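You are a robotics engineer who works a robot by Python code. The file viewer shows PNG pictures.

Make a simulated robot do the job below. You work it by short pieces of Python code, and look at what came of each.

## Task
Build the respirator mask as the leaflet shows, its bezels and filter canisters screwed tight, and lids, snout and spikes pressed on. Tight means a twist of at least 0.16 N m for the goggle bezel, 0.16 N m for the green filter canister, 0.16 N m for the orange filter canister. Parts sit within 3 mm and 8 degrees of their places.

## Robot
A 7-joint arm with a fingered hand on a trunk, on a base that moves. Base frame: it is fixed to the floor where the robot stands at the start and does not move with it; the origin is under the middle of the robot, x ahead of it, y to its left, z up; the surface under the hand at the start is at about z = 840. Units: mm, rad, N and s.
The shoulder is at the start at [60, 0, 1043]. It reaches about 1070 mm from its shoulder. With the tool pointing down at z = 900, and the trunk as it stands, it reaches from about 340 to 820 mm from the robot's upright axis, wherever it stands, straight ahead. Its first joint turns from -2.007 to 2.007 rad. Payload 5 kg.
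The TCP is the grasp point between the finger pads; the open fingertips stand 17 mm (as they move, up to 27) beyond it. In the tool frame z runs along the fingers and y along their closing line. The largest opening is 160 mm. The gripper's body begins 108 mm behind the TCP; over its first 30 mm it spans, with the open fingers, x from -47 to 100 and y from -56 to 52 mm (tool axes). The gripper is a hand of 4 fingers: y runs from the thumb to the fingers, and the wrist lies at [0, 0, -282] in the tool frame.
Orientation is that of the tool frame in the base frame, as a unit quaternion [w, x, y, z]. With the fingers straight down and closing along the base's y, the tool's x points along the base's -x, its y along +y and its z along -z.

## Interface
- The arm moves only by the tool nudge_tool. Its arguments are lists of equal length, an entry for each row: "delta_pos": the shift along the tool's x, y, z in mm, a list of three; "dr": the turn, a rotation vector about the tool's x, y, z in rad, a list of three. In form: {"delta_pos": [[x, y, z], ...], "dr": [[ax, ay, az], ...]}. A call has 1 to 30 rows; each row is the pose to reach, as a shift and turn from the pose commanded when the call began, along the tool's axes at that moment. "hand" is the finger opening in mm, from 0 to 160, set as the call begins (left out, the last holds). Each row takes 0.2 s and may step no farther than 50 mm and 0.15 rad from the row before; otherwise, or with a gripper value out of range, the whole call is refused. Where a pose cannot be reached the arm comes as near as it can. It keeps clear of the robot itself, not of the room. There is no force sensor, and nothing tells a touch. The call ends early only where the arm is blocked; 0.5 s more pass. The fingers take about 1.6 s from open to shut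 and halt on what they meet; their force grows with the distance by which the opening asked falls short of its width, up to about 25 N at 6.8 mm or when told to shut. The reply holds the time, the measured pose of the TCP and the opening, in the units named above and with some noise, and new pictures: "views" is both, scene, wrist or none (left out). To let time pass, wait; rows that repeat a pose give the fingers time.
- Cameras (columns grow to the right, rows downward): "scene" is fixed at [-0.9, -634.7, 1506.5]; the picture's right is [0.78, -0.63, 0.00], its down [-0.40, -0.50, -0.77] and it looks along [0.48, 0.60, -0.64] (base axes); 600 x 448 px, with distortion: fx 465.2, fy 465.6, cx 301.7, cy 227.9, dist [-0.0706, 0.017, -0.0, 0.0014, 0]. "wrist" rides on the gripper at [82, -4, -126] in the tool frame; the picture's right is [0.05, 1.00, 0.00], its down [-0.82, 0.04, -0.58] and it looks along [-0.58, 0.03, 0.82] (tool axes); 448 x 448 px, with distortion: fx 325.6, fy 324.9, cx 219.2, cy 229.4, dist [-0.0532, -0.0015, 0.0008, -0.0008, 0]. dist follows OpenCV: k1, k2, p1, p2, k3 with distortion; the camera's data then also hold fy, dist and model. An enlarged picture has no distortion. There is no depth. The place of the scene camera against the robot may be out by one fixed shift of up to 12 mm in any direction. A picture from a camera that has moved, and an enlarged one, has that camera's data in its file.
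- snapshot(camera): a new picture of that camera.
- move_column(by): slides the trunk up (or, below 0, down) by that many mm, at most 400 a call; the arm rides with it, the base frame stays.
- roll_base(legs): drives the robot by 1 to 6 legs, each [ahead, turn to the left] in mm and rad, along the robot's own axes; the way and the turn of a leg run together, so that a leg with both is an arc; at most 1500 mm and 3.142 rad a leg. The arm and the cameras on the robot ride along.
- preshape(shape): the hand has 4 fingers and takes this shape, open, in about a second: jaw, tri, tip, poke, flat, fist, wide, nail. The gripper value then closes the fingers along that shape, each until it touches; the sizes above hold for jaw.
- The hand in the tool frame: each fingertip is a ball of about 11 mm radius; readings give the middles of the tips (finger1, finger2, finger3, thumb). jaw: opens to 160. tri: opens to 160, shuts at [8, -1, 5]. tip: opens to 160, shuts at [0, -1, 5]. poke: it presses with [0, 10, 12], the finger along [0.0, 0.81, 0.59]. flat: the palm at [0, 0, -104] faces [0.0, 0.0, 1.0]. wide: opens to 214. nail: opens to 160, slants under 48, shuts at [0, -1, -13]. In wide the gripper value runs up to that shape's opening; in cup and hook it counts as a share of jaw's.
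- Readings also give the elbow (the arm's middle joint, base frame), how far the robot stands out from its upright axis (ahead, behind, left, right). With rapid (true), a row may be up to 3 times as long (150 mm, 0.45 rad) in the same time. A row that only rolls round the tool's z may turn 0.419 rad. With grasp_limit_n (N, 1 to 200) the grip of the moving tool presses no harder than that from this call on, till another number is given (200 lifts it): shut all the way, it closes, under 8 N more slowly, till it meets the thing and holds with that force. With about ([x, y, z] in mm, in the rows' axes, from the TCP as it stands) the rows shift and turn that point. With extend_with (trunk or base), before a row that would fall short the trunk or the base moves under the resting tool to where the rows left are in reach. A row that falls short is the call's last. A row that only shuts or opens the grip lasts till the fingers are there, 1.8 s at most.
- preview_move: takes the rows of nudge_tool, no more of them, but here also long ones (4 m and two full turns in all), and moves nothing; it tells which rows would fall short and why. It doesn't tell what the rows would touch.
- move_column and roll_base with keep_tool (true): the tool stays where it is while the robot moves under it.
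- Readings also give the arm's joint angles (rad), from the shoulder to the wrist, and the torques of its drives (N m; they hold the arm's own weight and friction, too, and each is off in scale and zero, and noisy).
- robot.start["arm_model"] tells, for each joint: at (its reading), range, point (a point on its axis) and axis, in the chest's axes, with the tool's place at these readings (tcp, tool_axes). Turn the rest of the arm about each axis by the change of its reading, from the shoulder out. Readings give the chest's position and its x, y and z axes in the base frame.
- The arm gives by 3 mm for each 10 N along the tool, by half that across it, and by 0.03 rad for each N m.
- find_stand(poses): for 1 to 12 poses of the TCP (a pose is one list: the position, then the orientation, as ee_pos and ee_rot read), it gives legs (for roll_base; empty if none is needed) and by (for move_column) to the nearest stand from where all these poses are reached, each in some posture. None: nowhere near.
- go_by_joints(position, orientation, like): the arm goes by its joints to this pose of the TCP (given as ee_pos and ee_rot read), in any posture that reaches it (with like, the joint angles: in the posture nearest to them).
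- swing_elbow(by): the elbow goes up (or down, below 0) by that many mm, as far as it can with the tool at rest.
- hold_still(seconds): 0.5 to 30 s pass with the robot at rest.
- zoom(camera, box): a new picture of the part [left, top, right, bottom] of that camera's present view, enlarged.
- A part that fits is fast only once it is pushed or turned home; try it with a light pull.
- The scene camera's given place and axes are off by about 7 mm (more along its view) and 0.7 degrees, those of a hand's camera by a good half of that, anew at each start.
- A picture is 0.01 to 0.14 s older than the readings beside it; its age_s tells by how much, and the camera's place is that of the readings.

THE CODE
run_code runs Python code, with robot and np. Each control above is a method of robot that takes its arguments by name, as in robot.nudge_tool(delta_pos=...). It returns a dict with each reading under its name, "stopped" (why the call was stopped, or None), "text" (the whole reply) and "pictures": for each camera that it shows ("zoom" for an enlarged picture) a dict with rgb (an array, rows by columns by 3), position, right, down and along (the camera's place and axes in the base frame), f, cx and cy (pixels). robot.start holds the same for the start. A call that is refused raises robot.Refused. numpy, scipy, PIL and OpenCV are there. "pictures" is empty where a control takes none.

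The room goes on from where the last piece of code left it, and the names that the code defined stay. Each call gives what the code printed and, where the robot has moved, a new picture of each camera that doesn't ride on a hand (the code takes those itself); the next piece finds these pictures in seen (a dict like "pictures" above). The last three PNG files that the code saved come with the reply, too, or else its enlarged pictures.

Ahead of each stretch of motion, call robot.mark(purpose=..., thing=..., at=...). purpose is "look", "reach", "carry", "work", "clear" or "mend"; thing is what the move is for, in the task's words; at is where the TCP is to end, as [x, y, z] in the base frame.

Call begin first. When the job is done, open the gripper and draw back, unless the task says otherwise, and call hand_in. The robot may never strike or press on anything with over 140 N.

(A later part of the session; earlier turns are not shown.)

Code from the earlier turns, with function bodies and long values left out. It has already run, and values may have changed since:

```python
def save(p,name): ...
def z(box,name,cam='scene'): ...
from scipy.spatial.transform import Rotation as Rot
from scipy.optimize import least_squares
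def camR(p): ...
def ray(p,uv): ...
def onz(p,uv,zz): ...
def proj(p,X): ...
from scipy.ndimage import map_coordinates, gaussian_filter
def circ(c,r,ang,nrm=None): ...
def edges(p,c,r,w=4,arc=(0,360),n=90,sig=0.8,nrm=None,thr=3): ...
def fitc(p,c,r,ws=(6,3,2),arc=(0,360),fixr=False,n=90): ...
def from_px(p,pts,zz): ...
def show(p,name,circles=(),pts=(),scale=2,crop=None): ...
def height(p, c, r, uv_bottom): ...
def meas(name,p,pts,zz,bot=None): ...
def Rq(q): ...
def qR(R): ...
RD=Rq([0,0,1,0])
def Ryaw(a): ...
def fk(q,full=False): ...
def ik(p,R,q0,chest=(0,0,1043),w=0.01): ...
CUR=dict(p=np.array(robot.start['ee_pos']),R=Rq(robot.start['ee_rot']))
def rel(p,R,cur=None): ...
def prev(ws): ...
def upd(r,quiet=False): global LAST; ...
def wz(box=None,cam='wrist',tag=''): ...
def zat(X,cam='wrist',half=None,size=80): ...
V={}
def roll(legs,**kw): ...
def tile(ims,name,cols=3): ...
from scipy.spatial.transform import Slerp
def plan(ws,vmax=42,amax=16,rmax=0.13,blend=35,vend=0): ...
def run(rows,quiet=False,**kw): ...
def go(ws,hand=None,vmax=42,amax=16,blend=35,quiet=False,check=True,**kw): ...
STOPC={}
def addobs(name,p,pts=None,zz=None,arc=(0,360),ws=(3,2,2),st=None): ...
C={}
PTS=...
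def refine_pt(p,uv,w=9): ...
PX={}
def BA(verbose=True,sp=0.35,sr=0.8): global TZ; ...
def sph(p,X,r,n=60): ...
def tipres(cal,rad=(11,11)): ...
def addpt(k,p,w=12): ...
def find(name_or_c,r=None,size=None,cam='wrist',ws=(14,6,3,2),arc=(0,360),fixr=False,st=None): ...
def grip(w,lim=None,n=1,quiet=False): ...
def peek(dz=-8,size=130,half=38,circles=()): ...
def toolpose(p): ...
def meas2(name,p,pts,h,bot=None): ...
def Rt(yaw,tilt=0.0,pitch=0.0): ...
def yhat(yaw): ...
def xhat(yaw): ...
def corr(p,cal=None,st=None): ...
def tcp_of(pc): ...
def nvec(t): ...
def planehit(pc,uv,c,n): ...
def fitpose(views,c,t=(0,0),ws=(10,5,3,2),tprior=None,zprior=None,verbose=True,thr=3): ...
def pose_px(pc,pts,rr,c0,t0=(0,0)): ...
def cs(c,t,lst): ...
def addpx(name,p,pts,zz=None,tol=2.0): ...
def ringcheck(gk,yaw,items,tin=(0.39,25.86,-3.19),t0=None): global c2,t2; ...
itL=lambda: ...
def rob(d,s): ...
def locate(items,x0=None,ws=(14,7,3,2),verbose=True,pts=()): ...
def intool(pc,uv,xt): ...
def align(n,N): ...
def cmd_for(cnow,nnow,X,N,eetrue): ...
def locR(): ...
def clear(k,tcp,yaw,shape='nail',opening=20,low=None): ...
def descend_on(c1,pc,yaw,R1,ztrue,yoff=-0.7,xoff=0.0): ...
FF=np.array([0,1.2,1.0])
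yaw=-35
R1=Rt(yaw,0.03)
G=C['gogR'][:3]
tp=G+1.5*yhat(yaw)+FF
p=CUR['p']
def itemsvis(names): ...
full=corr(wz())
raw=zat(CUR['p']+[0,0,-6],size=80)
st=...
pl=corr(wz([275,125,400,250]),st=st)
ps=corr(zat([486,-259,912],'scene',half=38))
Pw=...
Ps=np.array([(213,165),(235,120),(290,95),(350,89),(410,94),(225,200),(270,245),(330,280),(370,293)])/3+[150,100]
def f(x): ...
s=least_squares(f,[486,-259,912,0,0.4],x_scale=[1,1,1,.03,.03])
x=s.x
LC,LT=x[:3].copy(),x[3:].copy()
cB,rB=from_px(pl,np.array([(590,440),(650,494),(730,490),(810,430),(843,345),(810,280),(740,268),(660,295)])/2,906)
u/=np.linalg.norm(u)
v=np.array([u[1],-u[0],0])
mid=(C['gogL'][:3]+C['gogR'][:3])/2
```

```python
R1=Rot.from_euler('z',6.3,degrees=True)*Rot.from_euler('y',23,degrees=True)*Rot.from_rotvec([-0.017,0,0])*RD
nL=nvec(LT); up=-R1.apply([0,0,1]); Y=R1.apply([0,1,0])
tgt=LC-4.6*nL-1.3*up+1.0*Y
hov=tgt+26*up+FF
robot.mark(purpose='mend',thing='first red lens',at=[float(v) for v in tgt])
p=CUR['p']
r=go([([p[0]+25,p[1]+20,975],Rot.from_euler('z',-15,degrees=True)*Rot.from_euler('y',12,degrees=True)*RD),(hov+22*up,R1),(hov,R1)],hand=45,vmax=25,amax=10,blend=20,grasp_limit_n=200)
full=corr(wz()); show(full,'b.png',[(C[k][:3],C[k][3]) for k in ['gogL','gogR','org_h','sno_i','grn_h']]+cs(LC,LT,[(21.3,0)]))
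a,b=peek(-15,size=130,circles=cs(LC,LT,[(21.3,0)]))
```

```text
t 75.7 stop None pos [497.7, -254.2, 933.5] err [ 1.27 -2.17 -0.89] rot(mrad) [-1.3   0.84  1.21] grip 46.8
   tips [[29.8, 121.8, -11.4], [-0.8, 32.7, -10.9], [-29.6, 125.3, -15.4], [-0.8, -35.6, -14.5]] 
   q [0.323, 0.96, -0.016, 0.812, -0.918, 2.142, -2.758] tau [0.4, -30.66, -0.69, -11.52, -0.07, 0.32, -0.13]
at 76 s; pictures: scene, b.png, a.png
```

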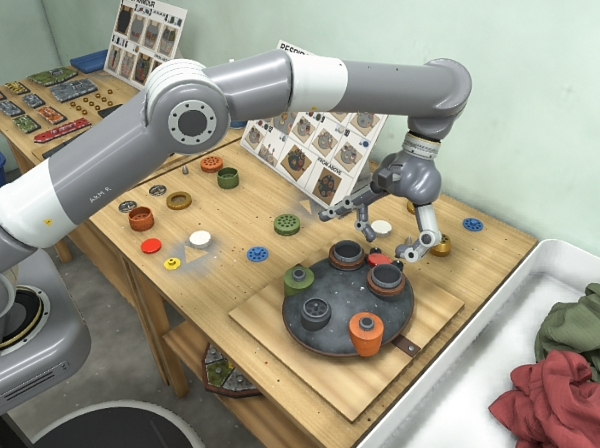

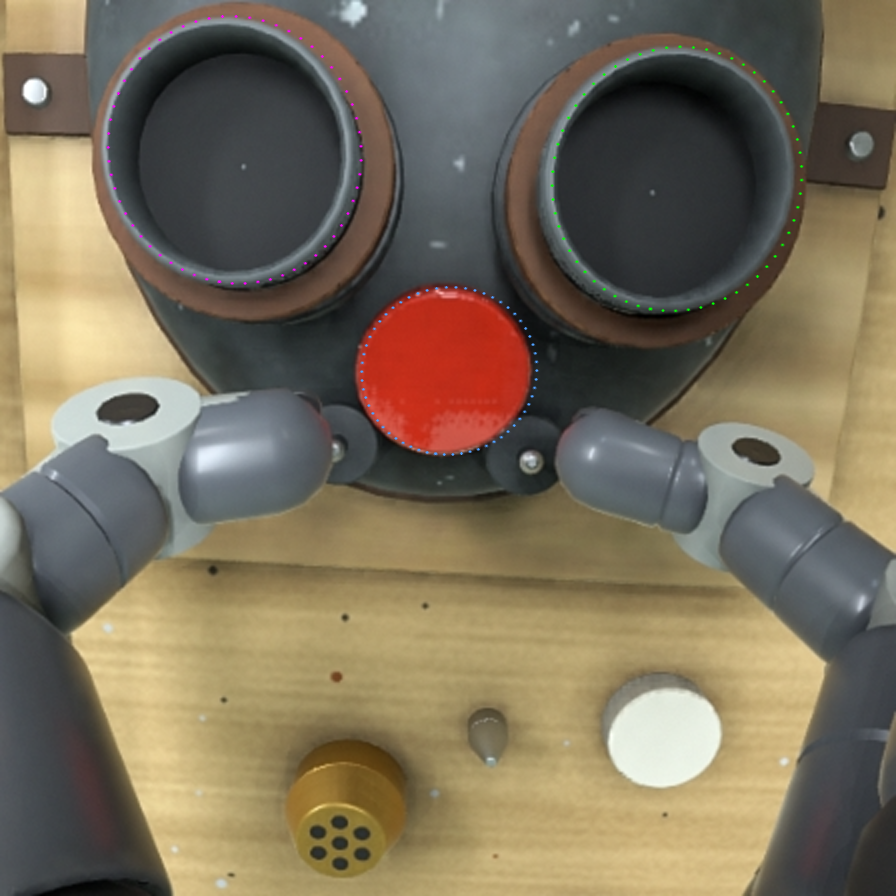

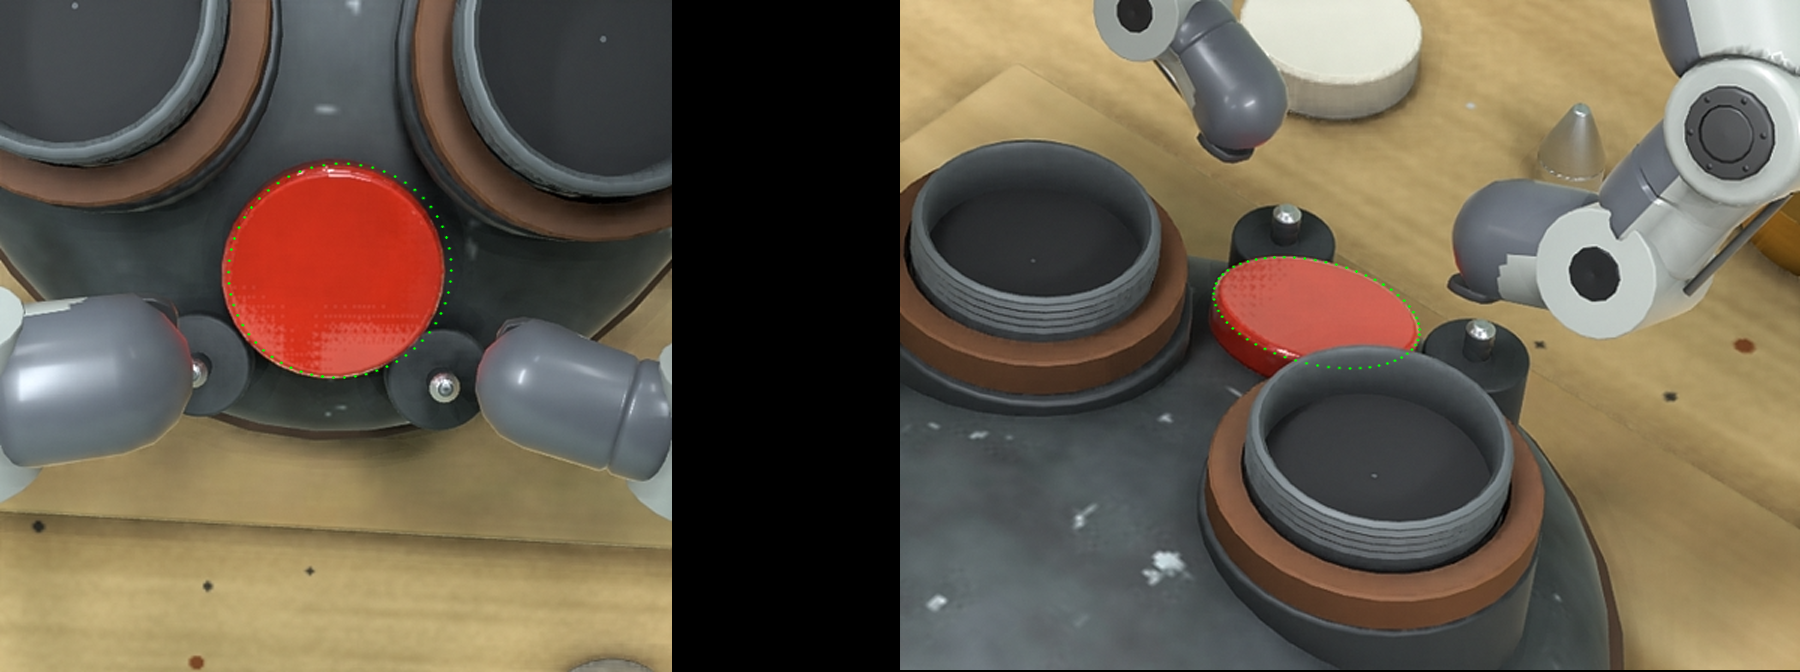

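```python
V[12]=dict(full=wz(),gogL=zat(C['gogL'][:3],size=62),gogR=zat(C['gogR'][:3],size=62),pinL=zat(PX['pinL'],half=38),snout=zat(PX['snoutT'],half=38))
st=locate([(V[12]['gogL'],'gogL',(0,360)),(V[12]['gogR'],'gogR',(0,360))])
def addpt(k,p,w=7,st=None,search=8):
    uv=proj(corr(p,st=st),PX[k])
    if min(uv)<w+search+2 or max(uv)>p['rgb'].shape[0]-w-search-2: return
    u2=refine_pt(p,refine_pt(p,uv,w+search),w); PTS[k][1].append((p,u2)); print(k,uv,u2)
addpt('cL',V[12]['gogL'],st=st); addpt('cR',V[12]['gogR'],st=st)
for k in ['s1','s2']: addpt(k,zat(PX[k],half=38),9,st=st)
nt=corr(zat(CUR['p']+R1.apply([0,-28,0]),half=38),st=st); nf=corr(zat(CUR['p']+R1.apply([0,26,0]),half=38),st=st); ns=corr(zat(CUR['p'],'scene',half=38))
tile([show(corr(V[12]['gogL'],st=st),None,[(C['gogL'][:3],C['gogL'][3])],scale=1),show(corr(V[12]['pinL'],st=st),None,[],[PX['pinL']],scale=1),show(corr(V[12]['snout'],st=st),None,[],[PX['snoutT']],scale=1)],'a.png')
tile([show(nt,None,scale=2),show(nf,None,scale=2)],'b.png',2)
show(ns,'c.png',scale=5,crop=(180,110,420,290))
```

```text
locate [-0.08 -0.   -0.16 -0.78 -0.23 -0.48] [(40, 46), (48, 59)]
cL [229.22 214.2 ] [217.49 210.44]
cR [258.74 214.59] [249.32 211.95]
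s1 [253.51 243.62] [244.63 238.92]
s2 [249.42 240.62] [240.   234.92]
at 76 s; pictures: a.png, b.png, c.png
```

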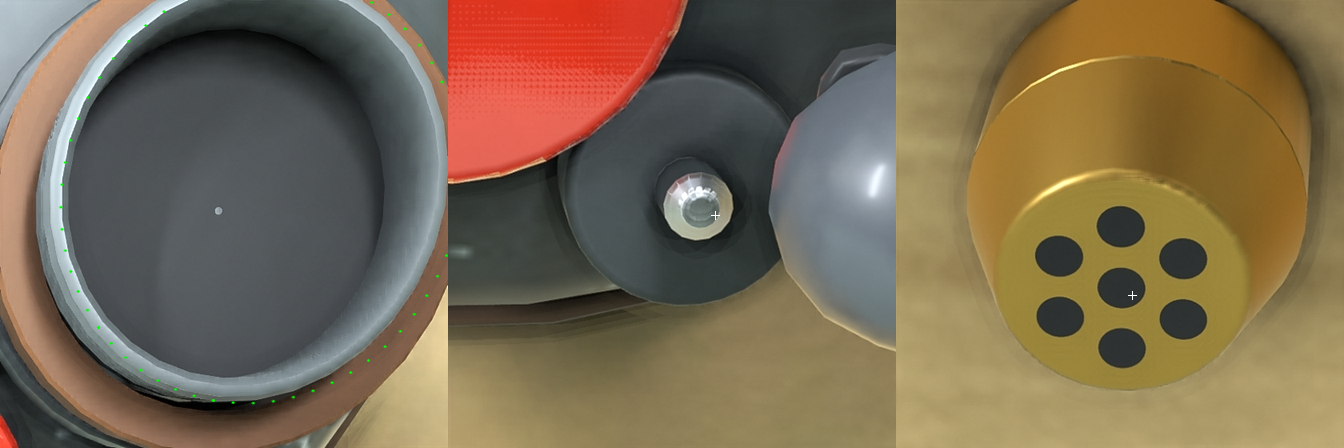

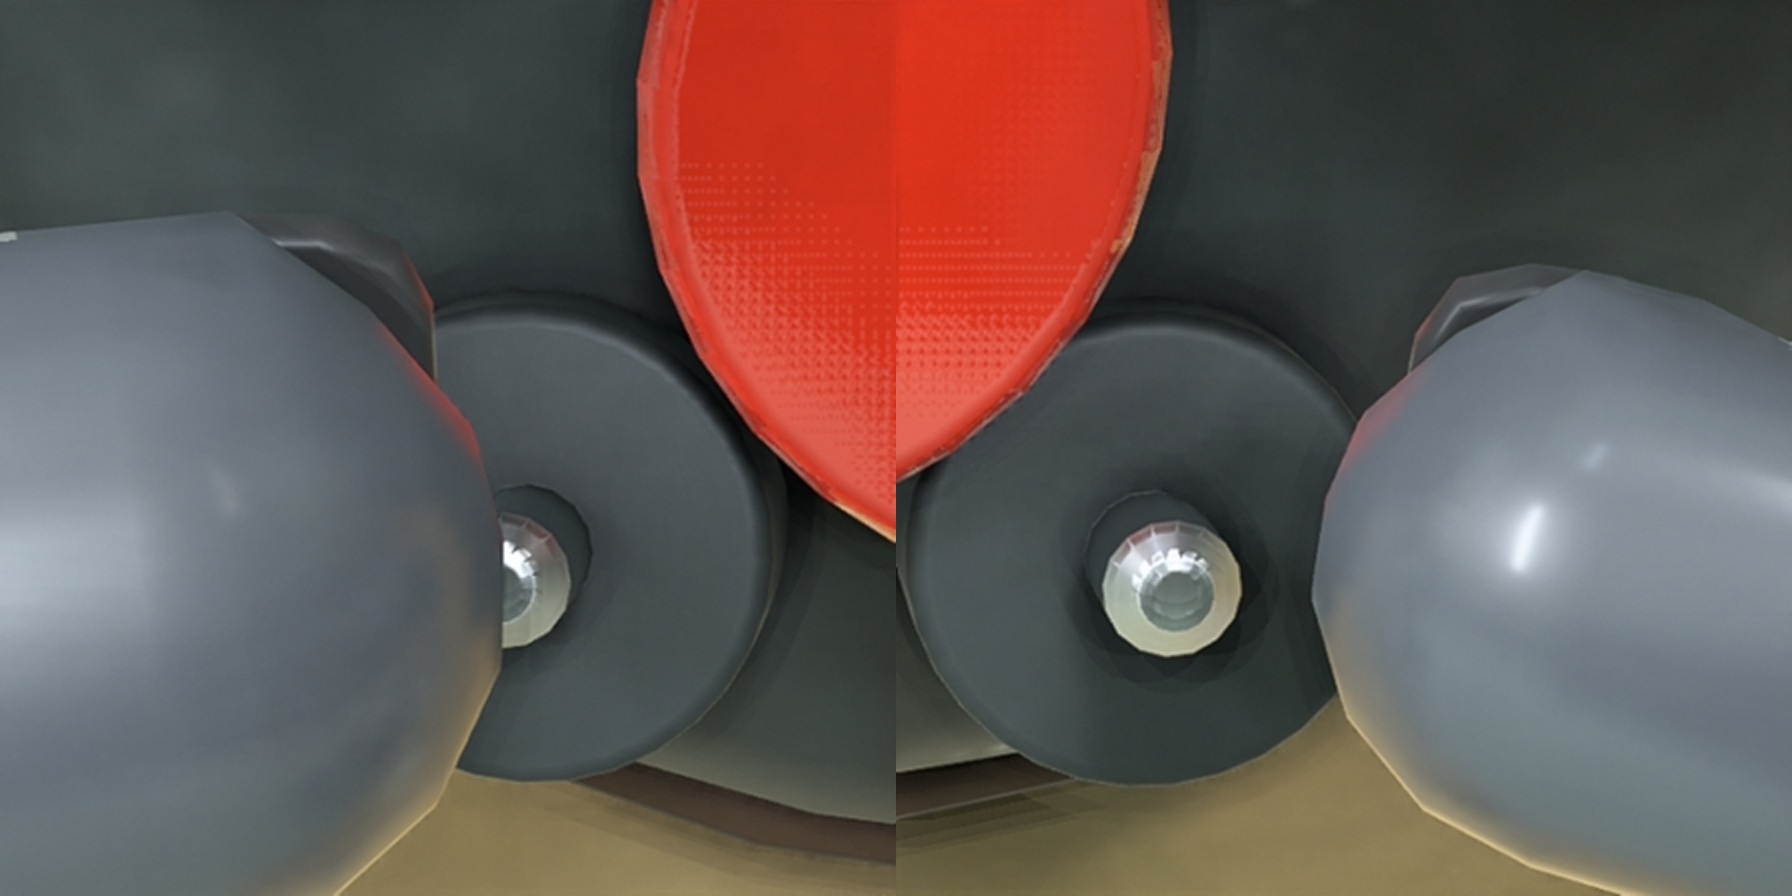

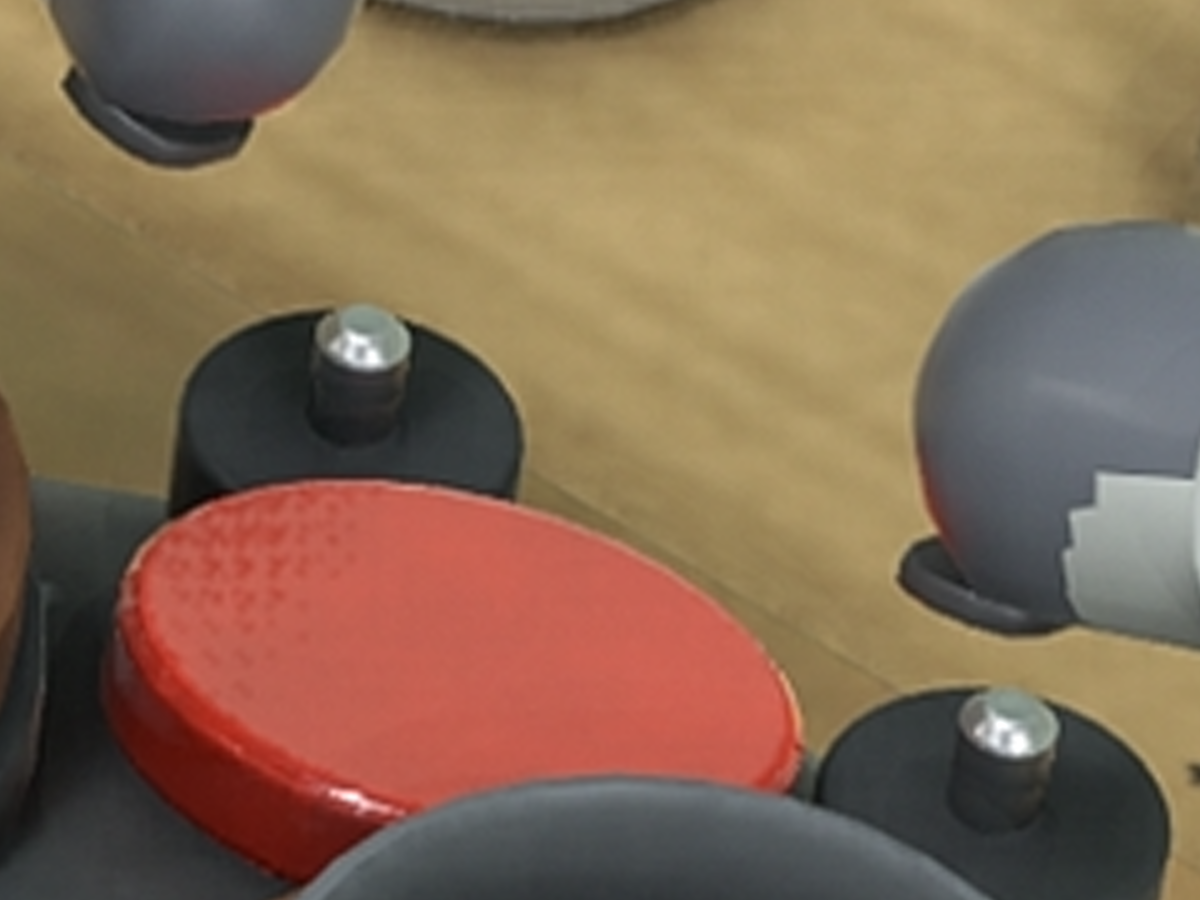

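```python
PTS['pinL'][1].append((V[12]['pinL'],np.array([252.,209.]))); PTS['snoutT'][1].append((V[12]['snout'],np.array([225.5,288.])))
BA(False,sp=0.7); print({k:v for k,v in STOPC.items() if k>20})
for k in C: print(k,C[k][:3],'D %.2f'%(2*C[k][3]))
for k in ['cL','cR','pinL','pinR','snoutT']: print(k,PX[k])
st=STOPC[V[12]['full']['stop']]
def tri(obs):
    A=np.zeros((3,3)); b=np.zeros(3)
    for pc,uv in obs:
        d=ray(pc,uv)[0]; Mx=np.eye(3)-np.outer(d,d); A+=Mx; b+=Mx@pc['position']
    X=np.linalg.solve(A,b); return X,[float(np.linalg.norm(np.cross(ray(pc,uv)[0],X-pc['position']))) for pc,uv in obs]
nt=corr(nt['raw'],st=st); nf=corr(nf['raw'],st=st); ns=corr(ns['raw'])
ee,eR=tcp_of(nt); ee=ee+st[3:]; print('tcp-cmd',ee-CUR['p'])
for nm,o in (('thumb',[(nt,(216,148)),(ns,(180+900/5,110+580/5))]),('finger',[(nf,((1420-896)/2,163)),(ns,(180+150/5,110+158/5))])):
    X,e=tri(o); print(nm,eR.inv().apply(X-ee),e)
pl2=corr(zat(LC,size=60),st=st); ps2=corr(zat(LC,'scene',half=38))
LC2,LT2=fitpose([(pl2,[(21.4,0,(0,360))]),(ps2,[(21.3,0,(-30,200))])],LC,LT,ws=(6,3,2))
print(LC,LC2)
```

```text
wrist [ 0.01 -2.34 -3.89 -1.86  2.23  7.09] [0.88 1.48 1.49 0.45 0.44 0.55] 
scene [-1.9   0.18  3.46  3.97 11.93  2.02] 
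table 840.21 +- 0.20 cost 43.36504311630189
{25: array([ 0.05, -0.03, -0.11, -0.1 , -0.45, -0.15]), 30: array([-0.03,  0.06, -0.07,  0.26, -0.1 ,  0.12]), 34: array([-0.06,  0.12,  0.69,  0.84, -1.35,  0.18]), 43: array([-0.22,  0.02, -0.05, -0.38,  0.94, -0.03])}
blueA [365.93 -37.45 843.07] D 44.60
grn [ 348.51 -197.32  913.67] D 53.32
grn_h [ 348.31 -197.11  923.45] D 15.88
bezB_i [ 746.27 -145.67  853.65] D 35.83
blueB [ 793.24 -260.7   843.36] D 44.70
gogL [ 441.44 -219.03  941.61] D 49.22
gogR [ 450.74 -304.48  941.61] D 49.07
ringA_i [281.26 -21.73 849.13] D 51.32
sno_i [ 320.75 -275.54  926.12] D 35.82
org_h [ 364.75 -346.14  923.31] D 15.94
ringB_i [398.62 119.42 849.08] D 51.42
valve_h [215.14  48.24 851.37] D 7.09
cL [ 441.27 -219.12  930.33]
cR [ 450.7  -304.42  930.44]
pinL [ 506.01 -229.94  914.45]
pinR [ 511.41 -279.85  914.64]
snoutT [ 670.46 -263.15  870.28]
tcp-cmd [ 0.49 -1.55 -1.71]
thumb [  4.4  -27.15  -0.8 ] [0.08898395001996803, 0.08898395002004339]
finger [ 4.26 28.29 -0.87] [1.0151282003746795, 1.0151282003746365]
pose [ 488.19 -255.52  914.86] tilt deg [-3.59 13.35] inliers [(85, 90), (50, 57)]
[ 488.02 -255.3   915.14] [ 488.19 -255.52  914.86]
at 76 s; pictures: 442_zoom.png, 444_zoom.png
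```

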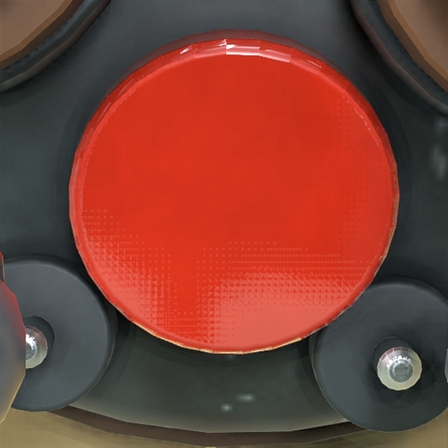

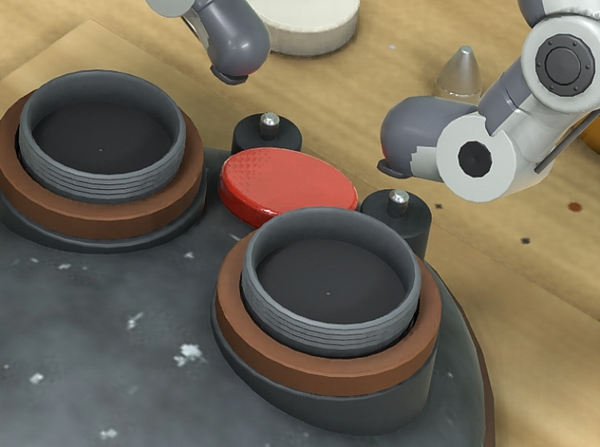

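```python
LC,LT=LC2,LT2; nL=nvec(LT)
R1=Rot.from_euler('z',6.3,degrees=True)*Rot.from_euler('y',23,degrees=True)*Rot.from_rotvec([-0.03,0,0])*RD
up=-R1.apply([0,0,1]); Y=R1.apply([0,1,0])
tgt=LC-4.5*nL-0.8*up-0.3*Y
e=ee-CUR['p']; tp=tgt-e*[0.7,0.9,0.7]
r=go([(tp+14*up,R1),(tp,R1)],vmax=7,amax=4,blend=4)
def dots(keys,w=6,search=14):
    out=[]
    for k in keys:
        p=zat(PX[k],half=38); uv=proj(corr(p),PX[k])
        if min(uv)<w+search+2 or max(uv)>448-w-search-2: continue
        im=gaussian_filter(p['rgb'].astype(float).sum(2),1.5)-gaussian_filter(p['rgb'].astype(float).sum(2),6)
        u,v=int(uv[0]),int(uv[1]); S_=search+10; a=im[max(v-S_,0):v+S_+1,max(u-S_,0):u+S_+1]; j,i=np.unravel_index(np.argmax(a),a.shape)
        u2=refine_pt(p,(max(u-S_,0)+i,max(v-S_,0)+j),8); out.append((p,PX[k],u2)); print(k,'dot',u2-uv,'peak %.0f'%a.max())
    return out
def locate_pts(pts):
    f=lambda x:np.r_[np.concatenate([(proj(corr(p,st=x),X)-uv)/0.8 for p,X,uv in pts]),x[:3]/0.6,x[3:]/1.0]
    s=least_squares(f,np.zeros(6)); print('locate',s.x,'res',np.abs(s.fun).max()); return s.x
st=locate_pts(dots(['cL','cR']))
pw=corr(zat(LC,size=90),st=st); ee,eR=tcp_of(pw); ee=ee+st[3:]
print('tcp-cmd',ee-CUR['p'],'lens top in tool',eR.inv().apply(LC-ee))
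ps=corr(zat(LC,'scene',half=38))
tile([show(pw,None,cs(LC,LT,[(21.4,0)]),scale=2),show(ps,None,cs(LC,LT,[(21.4,0)]),scale=2,crop=(75,0,525,447))],'a.png',2)
```

```text
t 76.9 stop None pos [487.0, -256.1, 909.4] err [ 0.46 -1.34 -1.56] rot(mrad) [-3.9   1.26 -5.01] grip 46.8
   tips [[29.8, 121.8, -11.4], [-0.8, 32.7, -10.9], [-29.6, 125.3, -15.4], [-0.8, -35.6, -14.5]] 
   q [0.335, 0.93, 0.003, 0.929, -0.864, 2.004, -2.656] tau [0.0, -30.49, -0.76, -11.33, -0.21, 0.38, -0.15]
cL dot [-9.23 12.91] peak 129
cR dot [-0.69 13.63] peak 132
locate [-0.01  0.   -0.05 -0.72  0.17  0.55] res 0.7201762237946328
tcp-cmd [-0.36 -1.2  -3.17] lens top in tool [ 0.89 -0.   -7.31]
at 77 s; pictures: scene, a.png
```

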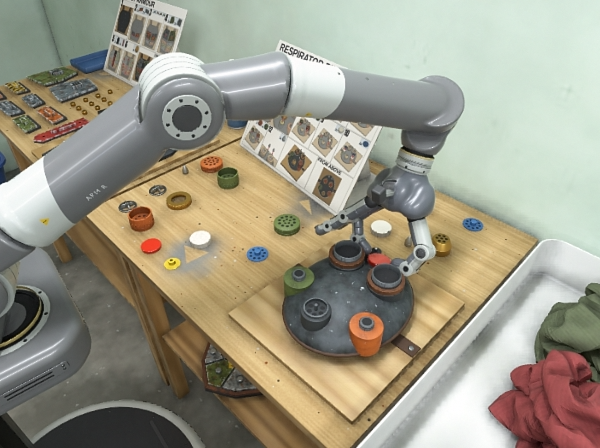

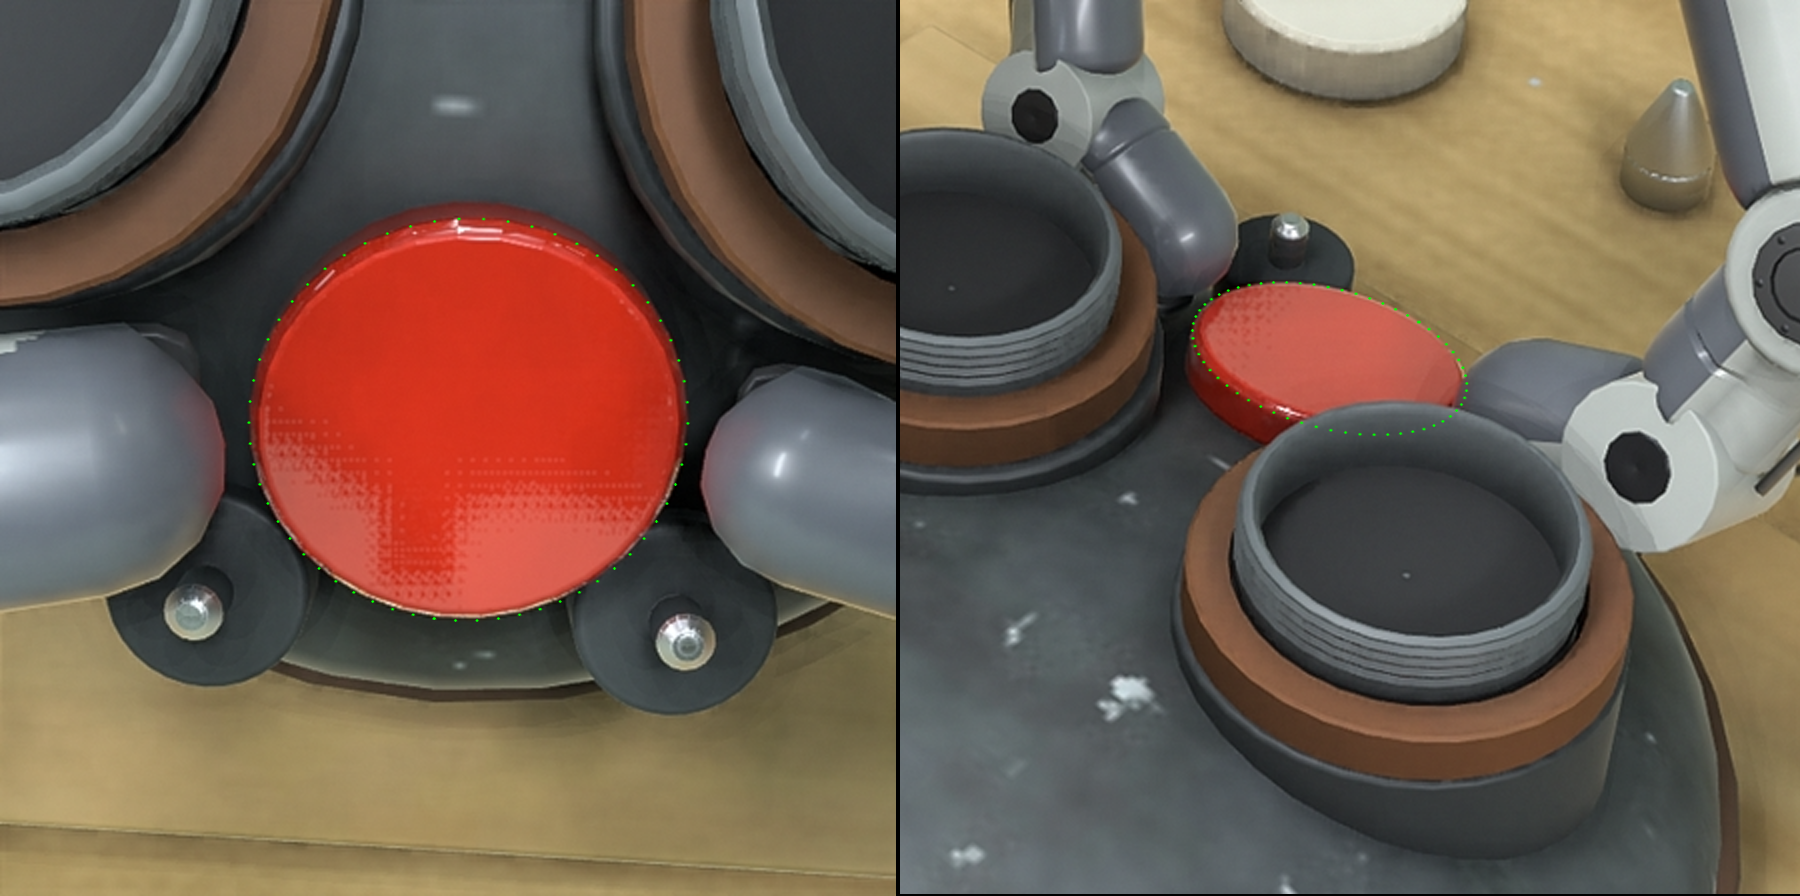

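```python
r=run([(CUR['p']+2.0*up+R1.apply([0.5,0,0]),R1)]*2)
st=locate_pts(dots(['cL','cR'])); ee,eR=tcp_of(corr(wz())); ee=ee+st[3:]
t=eR.inv().apply(LC-ee); print('tcp-cmd',ee-CUR['p'],'lens top in tool',t)
if -6.5<t[2]<-4.3:
    r=grip(0,5,n=5)
    p=CUR['p'].copy()
    r=run([(p+h*up,R1) for h in (4,10,18,27)])
a,b=peek(-5,size=100)
```

```text
t 77.7 stop None pos [487.6, -256.2, 912.1] err [ 0.75 -1.53 -0.9 ] rot(mrad) [-4.83 -2.66 -0.6 ] grip 46.8
   tips [[29.8, 121.8, -11.4], [-0.8, 32.7, -10.9], [-29.6, 125.3, -15.4], [-0.8, -35.6, -14.5]] 
   q [0.333, 0.93, 0.002, 0.922, -0.867, 2.012, -2.663] tau [-0.4, -30.17, -0.82, -10.97, -0.15, 0.49, -0.32]
cL dot [-7.52  1.97] peak 130
cR dot [-13.14   1.34] peak 125
locate [ 0.01 -0.01  0.06 -0.29  0.61 -0.53] res 0.6144408531144572
tcp-cmd [ 0.26 -0.92 -2.35] lens top in tool [ 0.66 -0.2  -4.29]
at 78 s; pictures: scene, a.png
```

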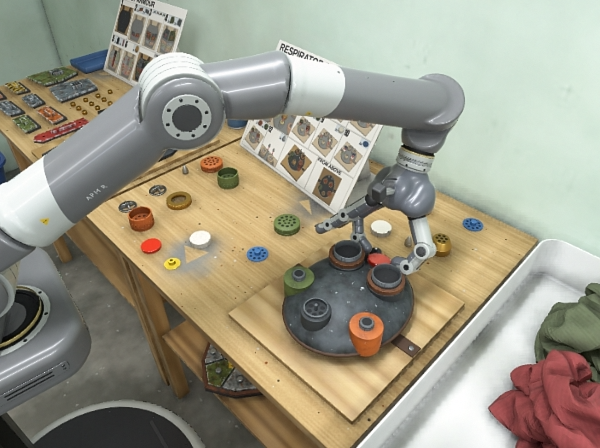

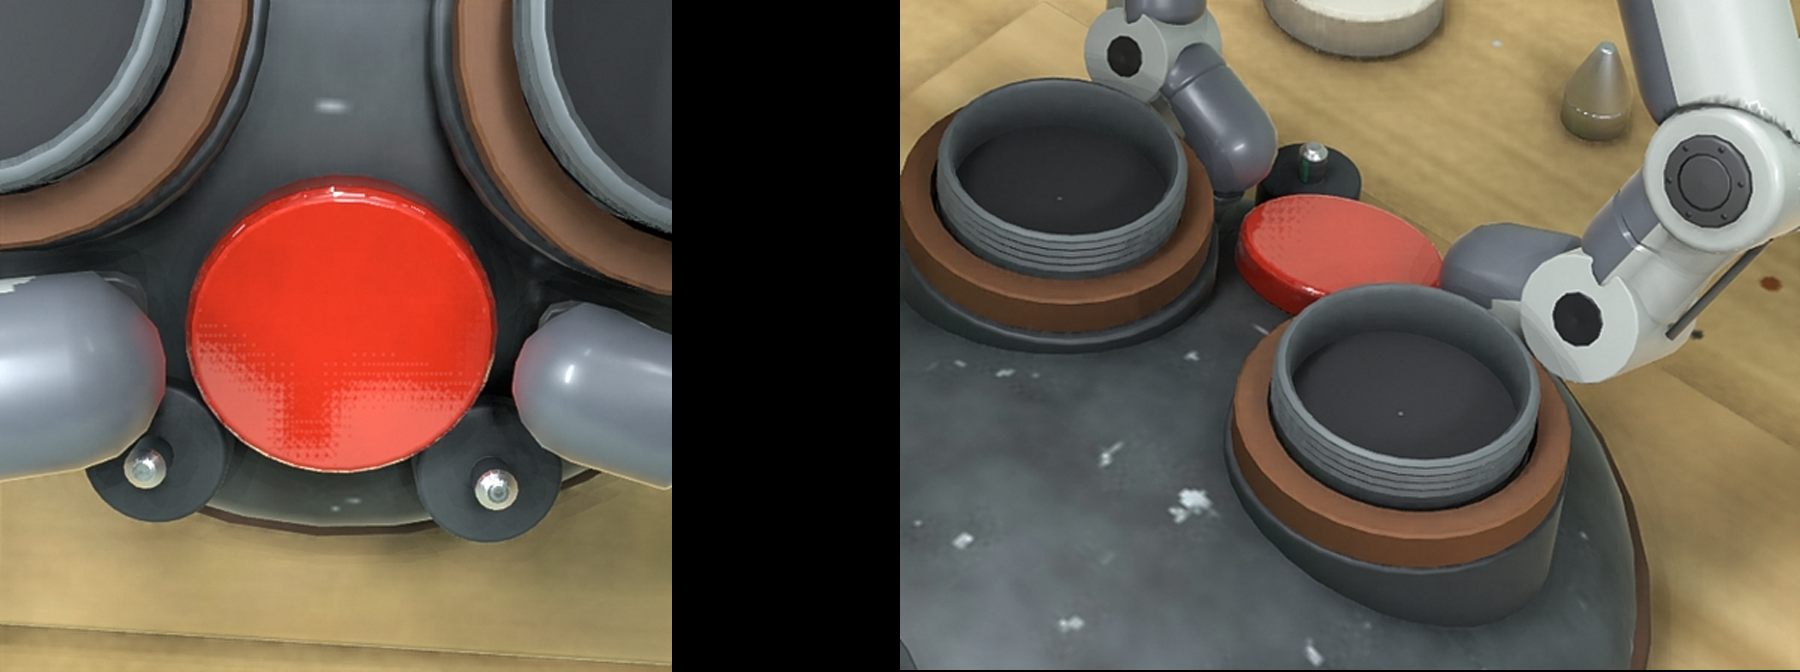

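```python
r=grip(0,5,n=5)
p=CUR['p'].copy()
r=run([(p+h*up,R1) for h in (4,10,18,28,38)])
pw=corr(zat(CUR['p'],size=70)); ee,eR=tcp_of(pw)
c2,t2=fitpose([(pw,[(21.4,0,(0,360))])],ee+eR.apply([0.66,-0.2,-4.3]),LT,ws=(8,4,2),tprior=(LT,0.05))
print('in tool',eR.inv().apply(c2-ee),eR.inv().apply(nvec(t2)))
ps=corr(zat(c2,'scene',half=38))
tile([show(pw,None,cs(c2,t2,[(21.4,0)]),scale=2),show(ps,None,cs(c2,t2,[(21.4,0)]),scale=2,crop=(75,0,525,447))],'a.png',2)
```

```text
t 79.5 stop None pos [487.5, -256.2, 912.0] err [ 0.65 -1.53 -1.  ] rot(mrad) [-4.83 -2.66 -0.6 ] grip 32.6
   tips [[30.5, 107.4, -1.1], [-0.4, 27.0, -11.2], [-29.7, 103.7, -0.1], [-0.2, -30.5, -13.5]] 
   q [0.333, 0.93, 0.002, 0.922, -0.867, 2.012, -2.663] tau [-0.17, -30.61, -0.97, -11.09, -0.25, 0.45, -0.25]
t 81.0 stop None pos [502.4, -252.3, 948.4] err [ 0.92 -0.39  0.44] rot(mrad) [-4.83 -2.66 -0.6 ] grip 32.6
   tips [[29.7, 105.6, -0.2], [-0.4, 27.0, -11.2], [-29.8, 99.9, 2.1], [-0.2, -30.5, -13.5]] 
   q [0.311, 0.965, -0.031, 0.768, -0.946, 2.194, -2.791] tau [-0.23, -31.17, -0.87, -11.08, -0.33, 0.46, -0.3]
pose [ 503.41 -252.9   948.67] tilt deg [-4.   13.53] inliers [(75, 79)]
in tool [-0.06 -1.15 -2.99] [ 0.16  0.01 -0.99]
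at 81 s; pictures: scene, a.png
```

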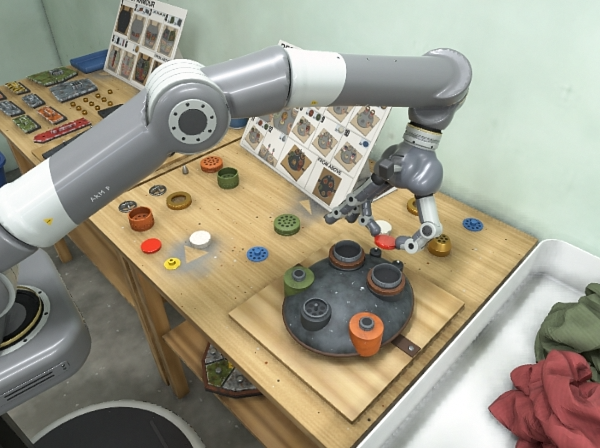

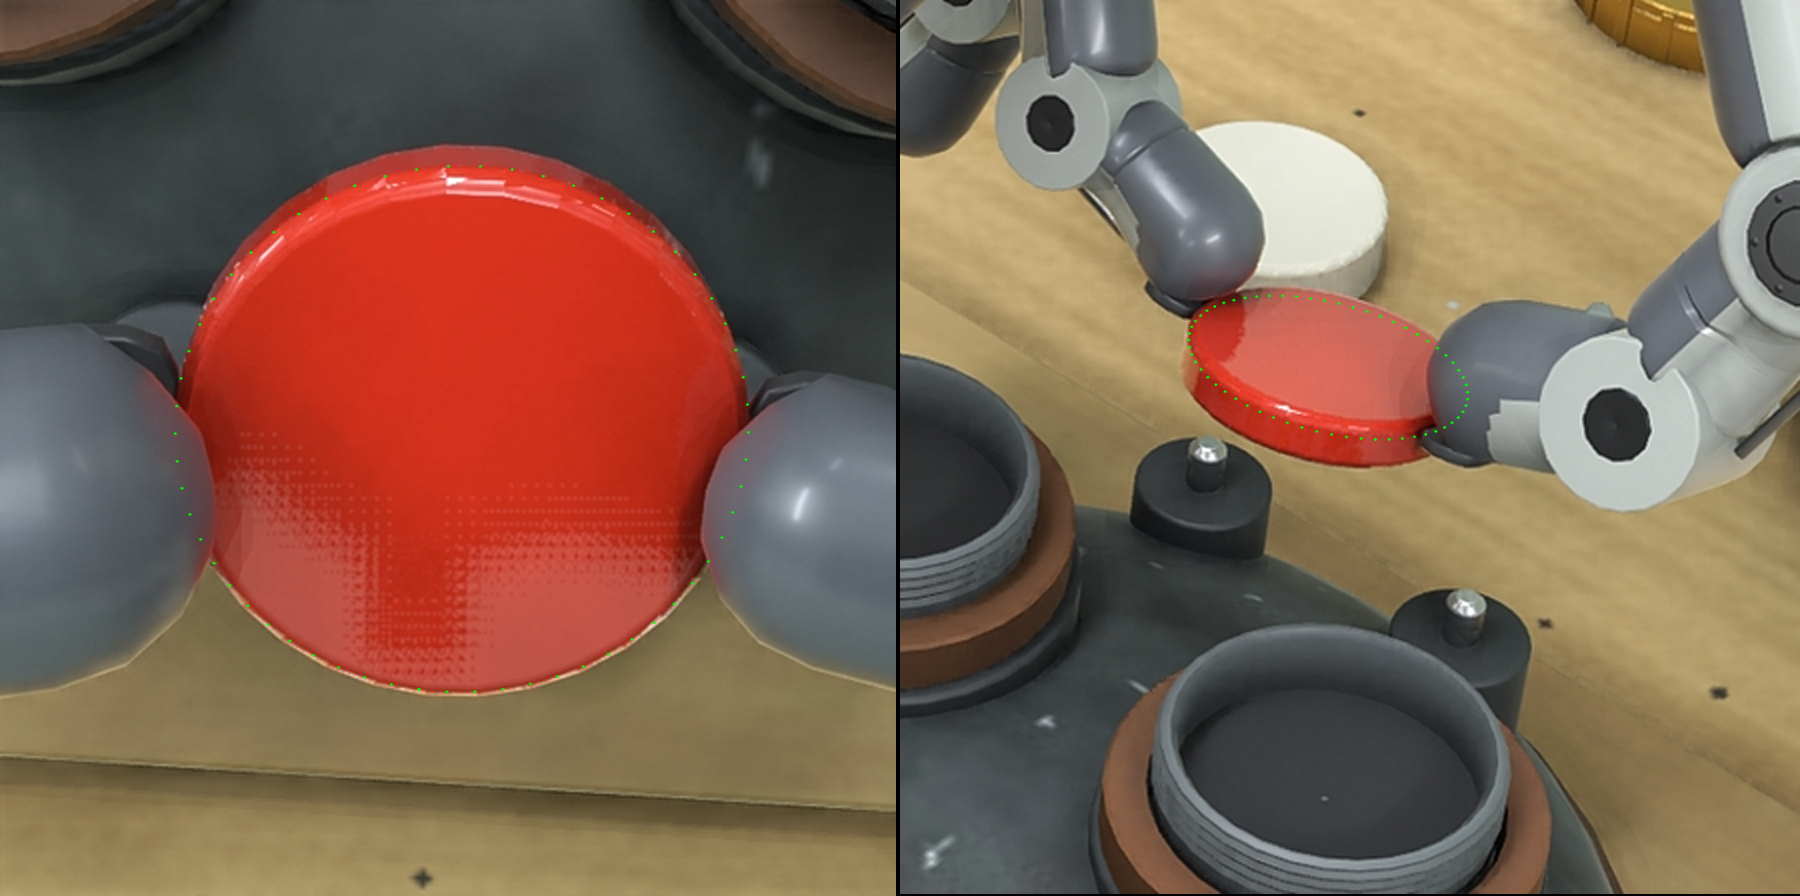

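```python
robot.mark(purpose='carry',thing='first red lens',at=[441,-218,944])
G=C['gogL'][:3]; tin=np.array([0.2,-1.15,-3.5]); nin=eR.inv().apply(nvec(t2))
Rn=align(nvec(t2),[0,0,1])*CUR['R']; tp=G+[0,0,11.5]-Rn.apply(tin)+[0,1.0,1.5]
p=CUR['p']; Rm=Slerp([0,1],Rot.concatenate([CUR['R'],Rn]))(0.5)
r=go([(p+[-12,8,16],Rm),(tp+[0,0,8],Rn),(tp,Rn)],vmax=20,amax=8,blend=15)
full=corr(wz()); show(full,'b.png',[(C[k][:3],C[k][3]) for k in ['gogL','gogR','org_h','sno_i','grn_h']])
raw=zat(CUR['p']+[0,0,-6],size=80); ps=corr(zat(G,'scene',half=38))
tile([show(corr(raw),None,[(G,C['gogR'][3])],scale=2),show(ps,None,[(G,C['gogR'][3])],scale=2,crop=(75,0,525,447))],'a.png',2)
```

```text
t 82.7 stop None pos [440.1, -218.2, 949.9] err [-0.84 -1.31 -1.24] rot(mrad) [ 2.19 -1.03 -0.73] grip 32.2
   tips [[29.7, 105.6, -0.2], [-0.2, 26.1, -11.6], [-29.8, 99.9, 2.1], [-0.2, -30.5, -13.5]] 
   q [0.436, 0.552, 0.105, 1.44, -0.571, 1.55, -2.45] tau [0.17, -24.01, 0.02, -11.29, 0.06, 0.51, -0.27]
at 83 s; pictures: scene, b.png, a.png
```

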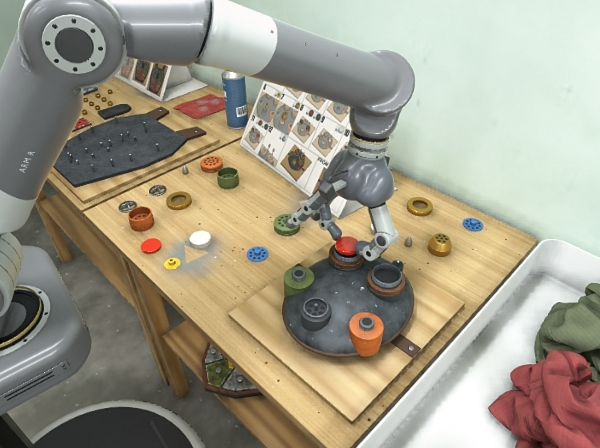

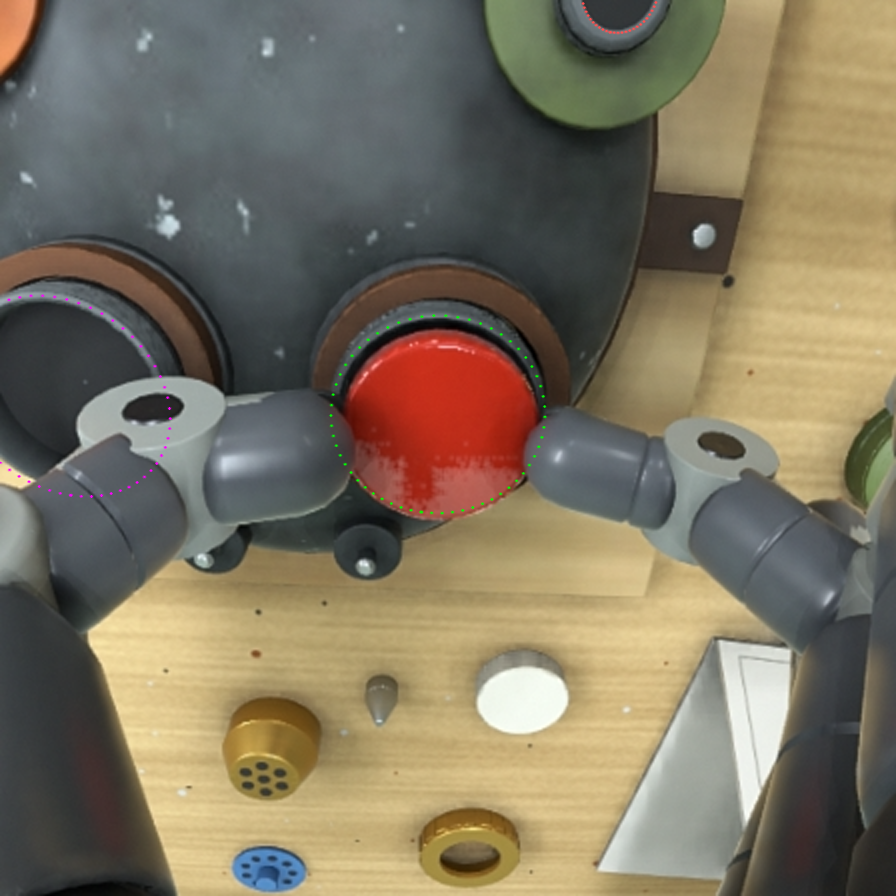

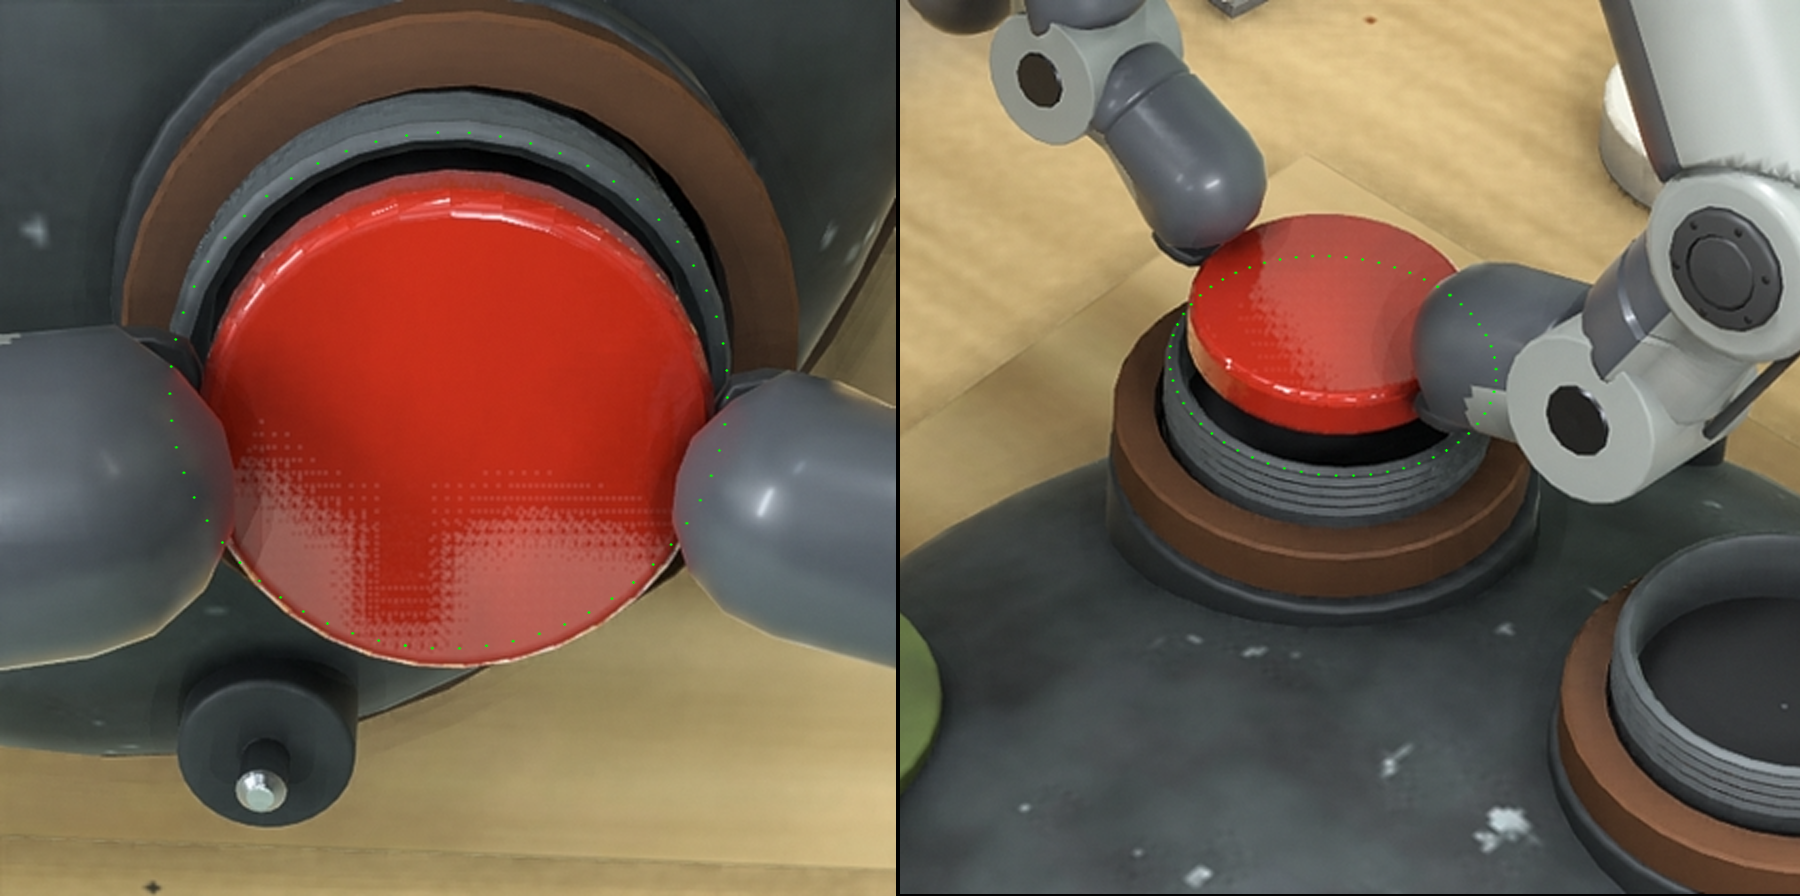

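```python
pts=dots(['cR'])+[(raw,PX['pinL'],np.array([260.5,795])/2-0.25)]
st=locate([(zat(C['grn_h'][:3],half=40),'grn_h',(0,360))],pts=pts)
pw=corr(raw,st=st); ee,eR=tcp_of(pw); ee=ee+st[3:]
c2,t2=fitpose([(pw,[(21.4,0,(0,360))]),(ps,[(21.3,0,(0,360))])],ee+eR.apply(tin),(0,0),ws=(6,3,2),tprior=(np.zeros(2),0.05))
print('tcp-cmd',ee-CUR['p'],'in tool',eR.inv().apply(c2-ee),'offset',c2-G)
tile([show(pw,None,cs(c2,t2,[(21.4,0)])+[(G,C['gogL'][3])],scale=2),show(ps,None,cs(c2,t2,[(21.4,0)]),scale=2,crop=(75,0,525,447))],'a.png',2)
```

```text
cR dot [  2.37 -10.05] peak 92
locate [-0.09  0.07  0.66  0.48  0.15  0.84] [(36, 36)]
pose [ 439.9  -219.16  953.66] tilt deg [-0.43 -1.1 ] inliers [(46, 58), (52, 69)]
tcp-cmd [-1.38 -0.55 -1.94] in tool [ 0.57 -1.69 -4.45] offset [-1.54 -0.12 12.05]
at 83 s; pictures: a.png
```

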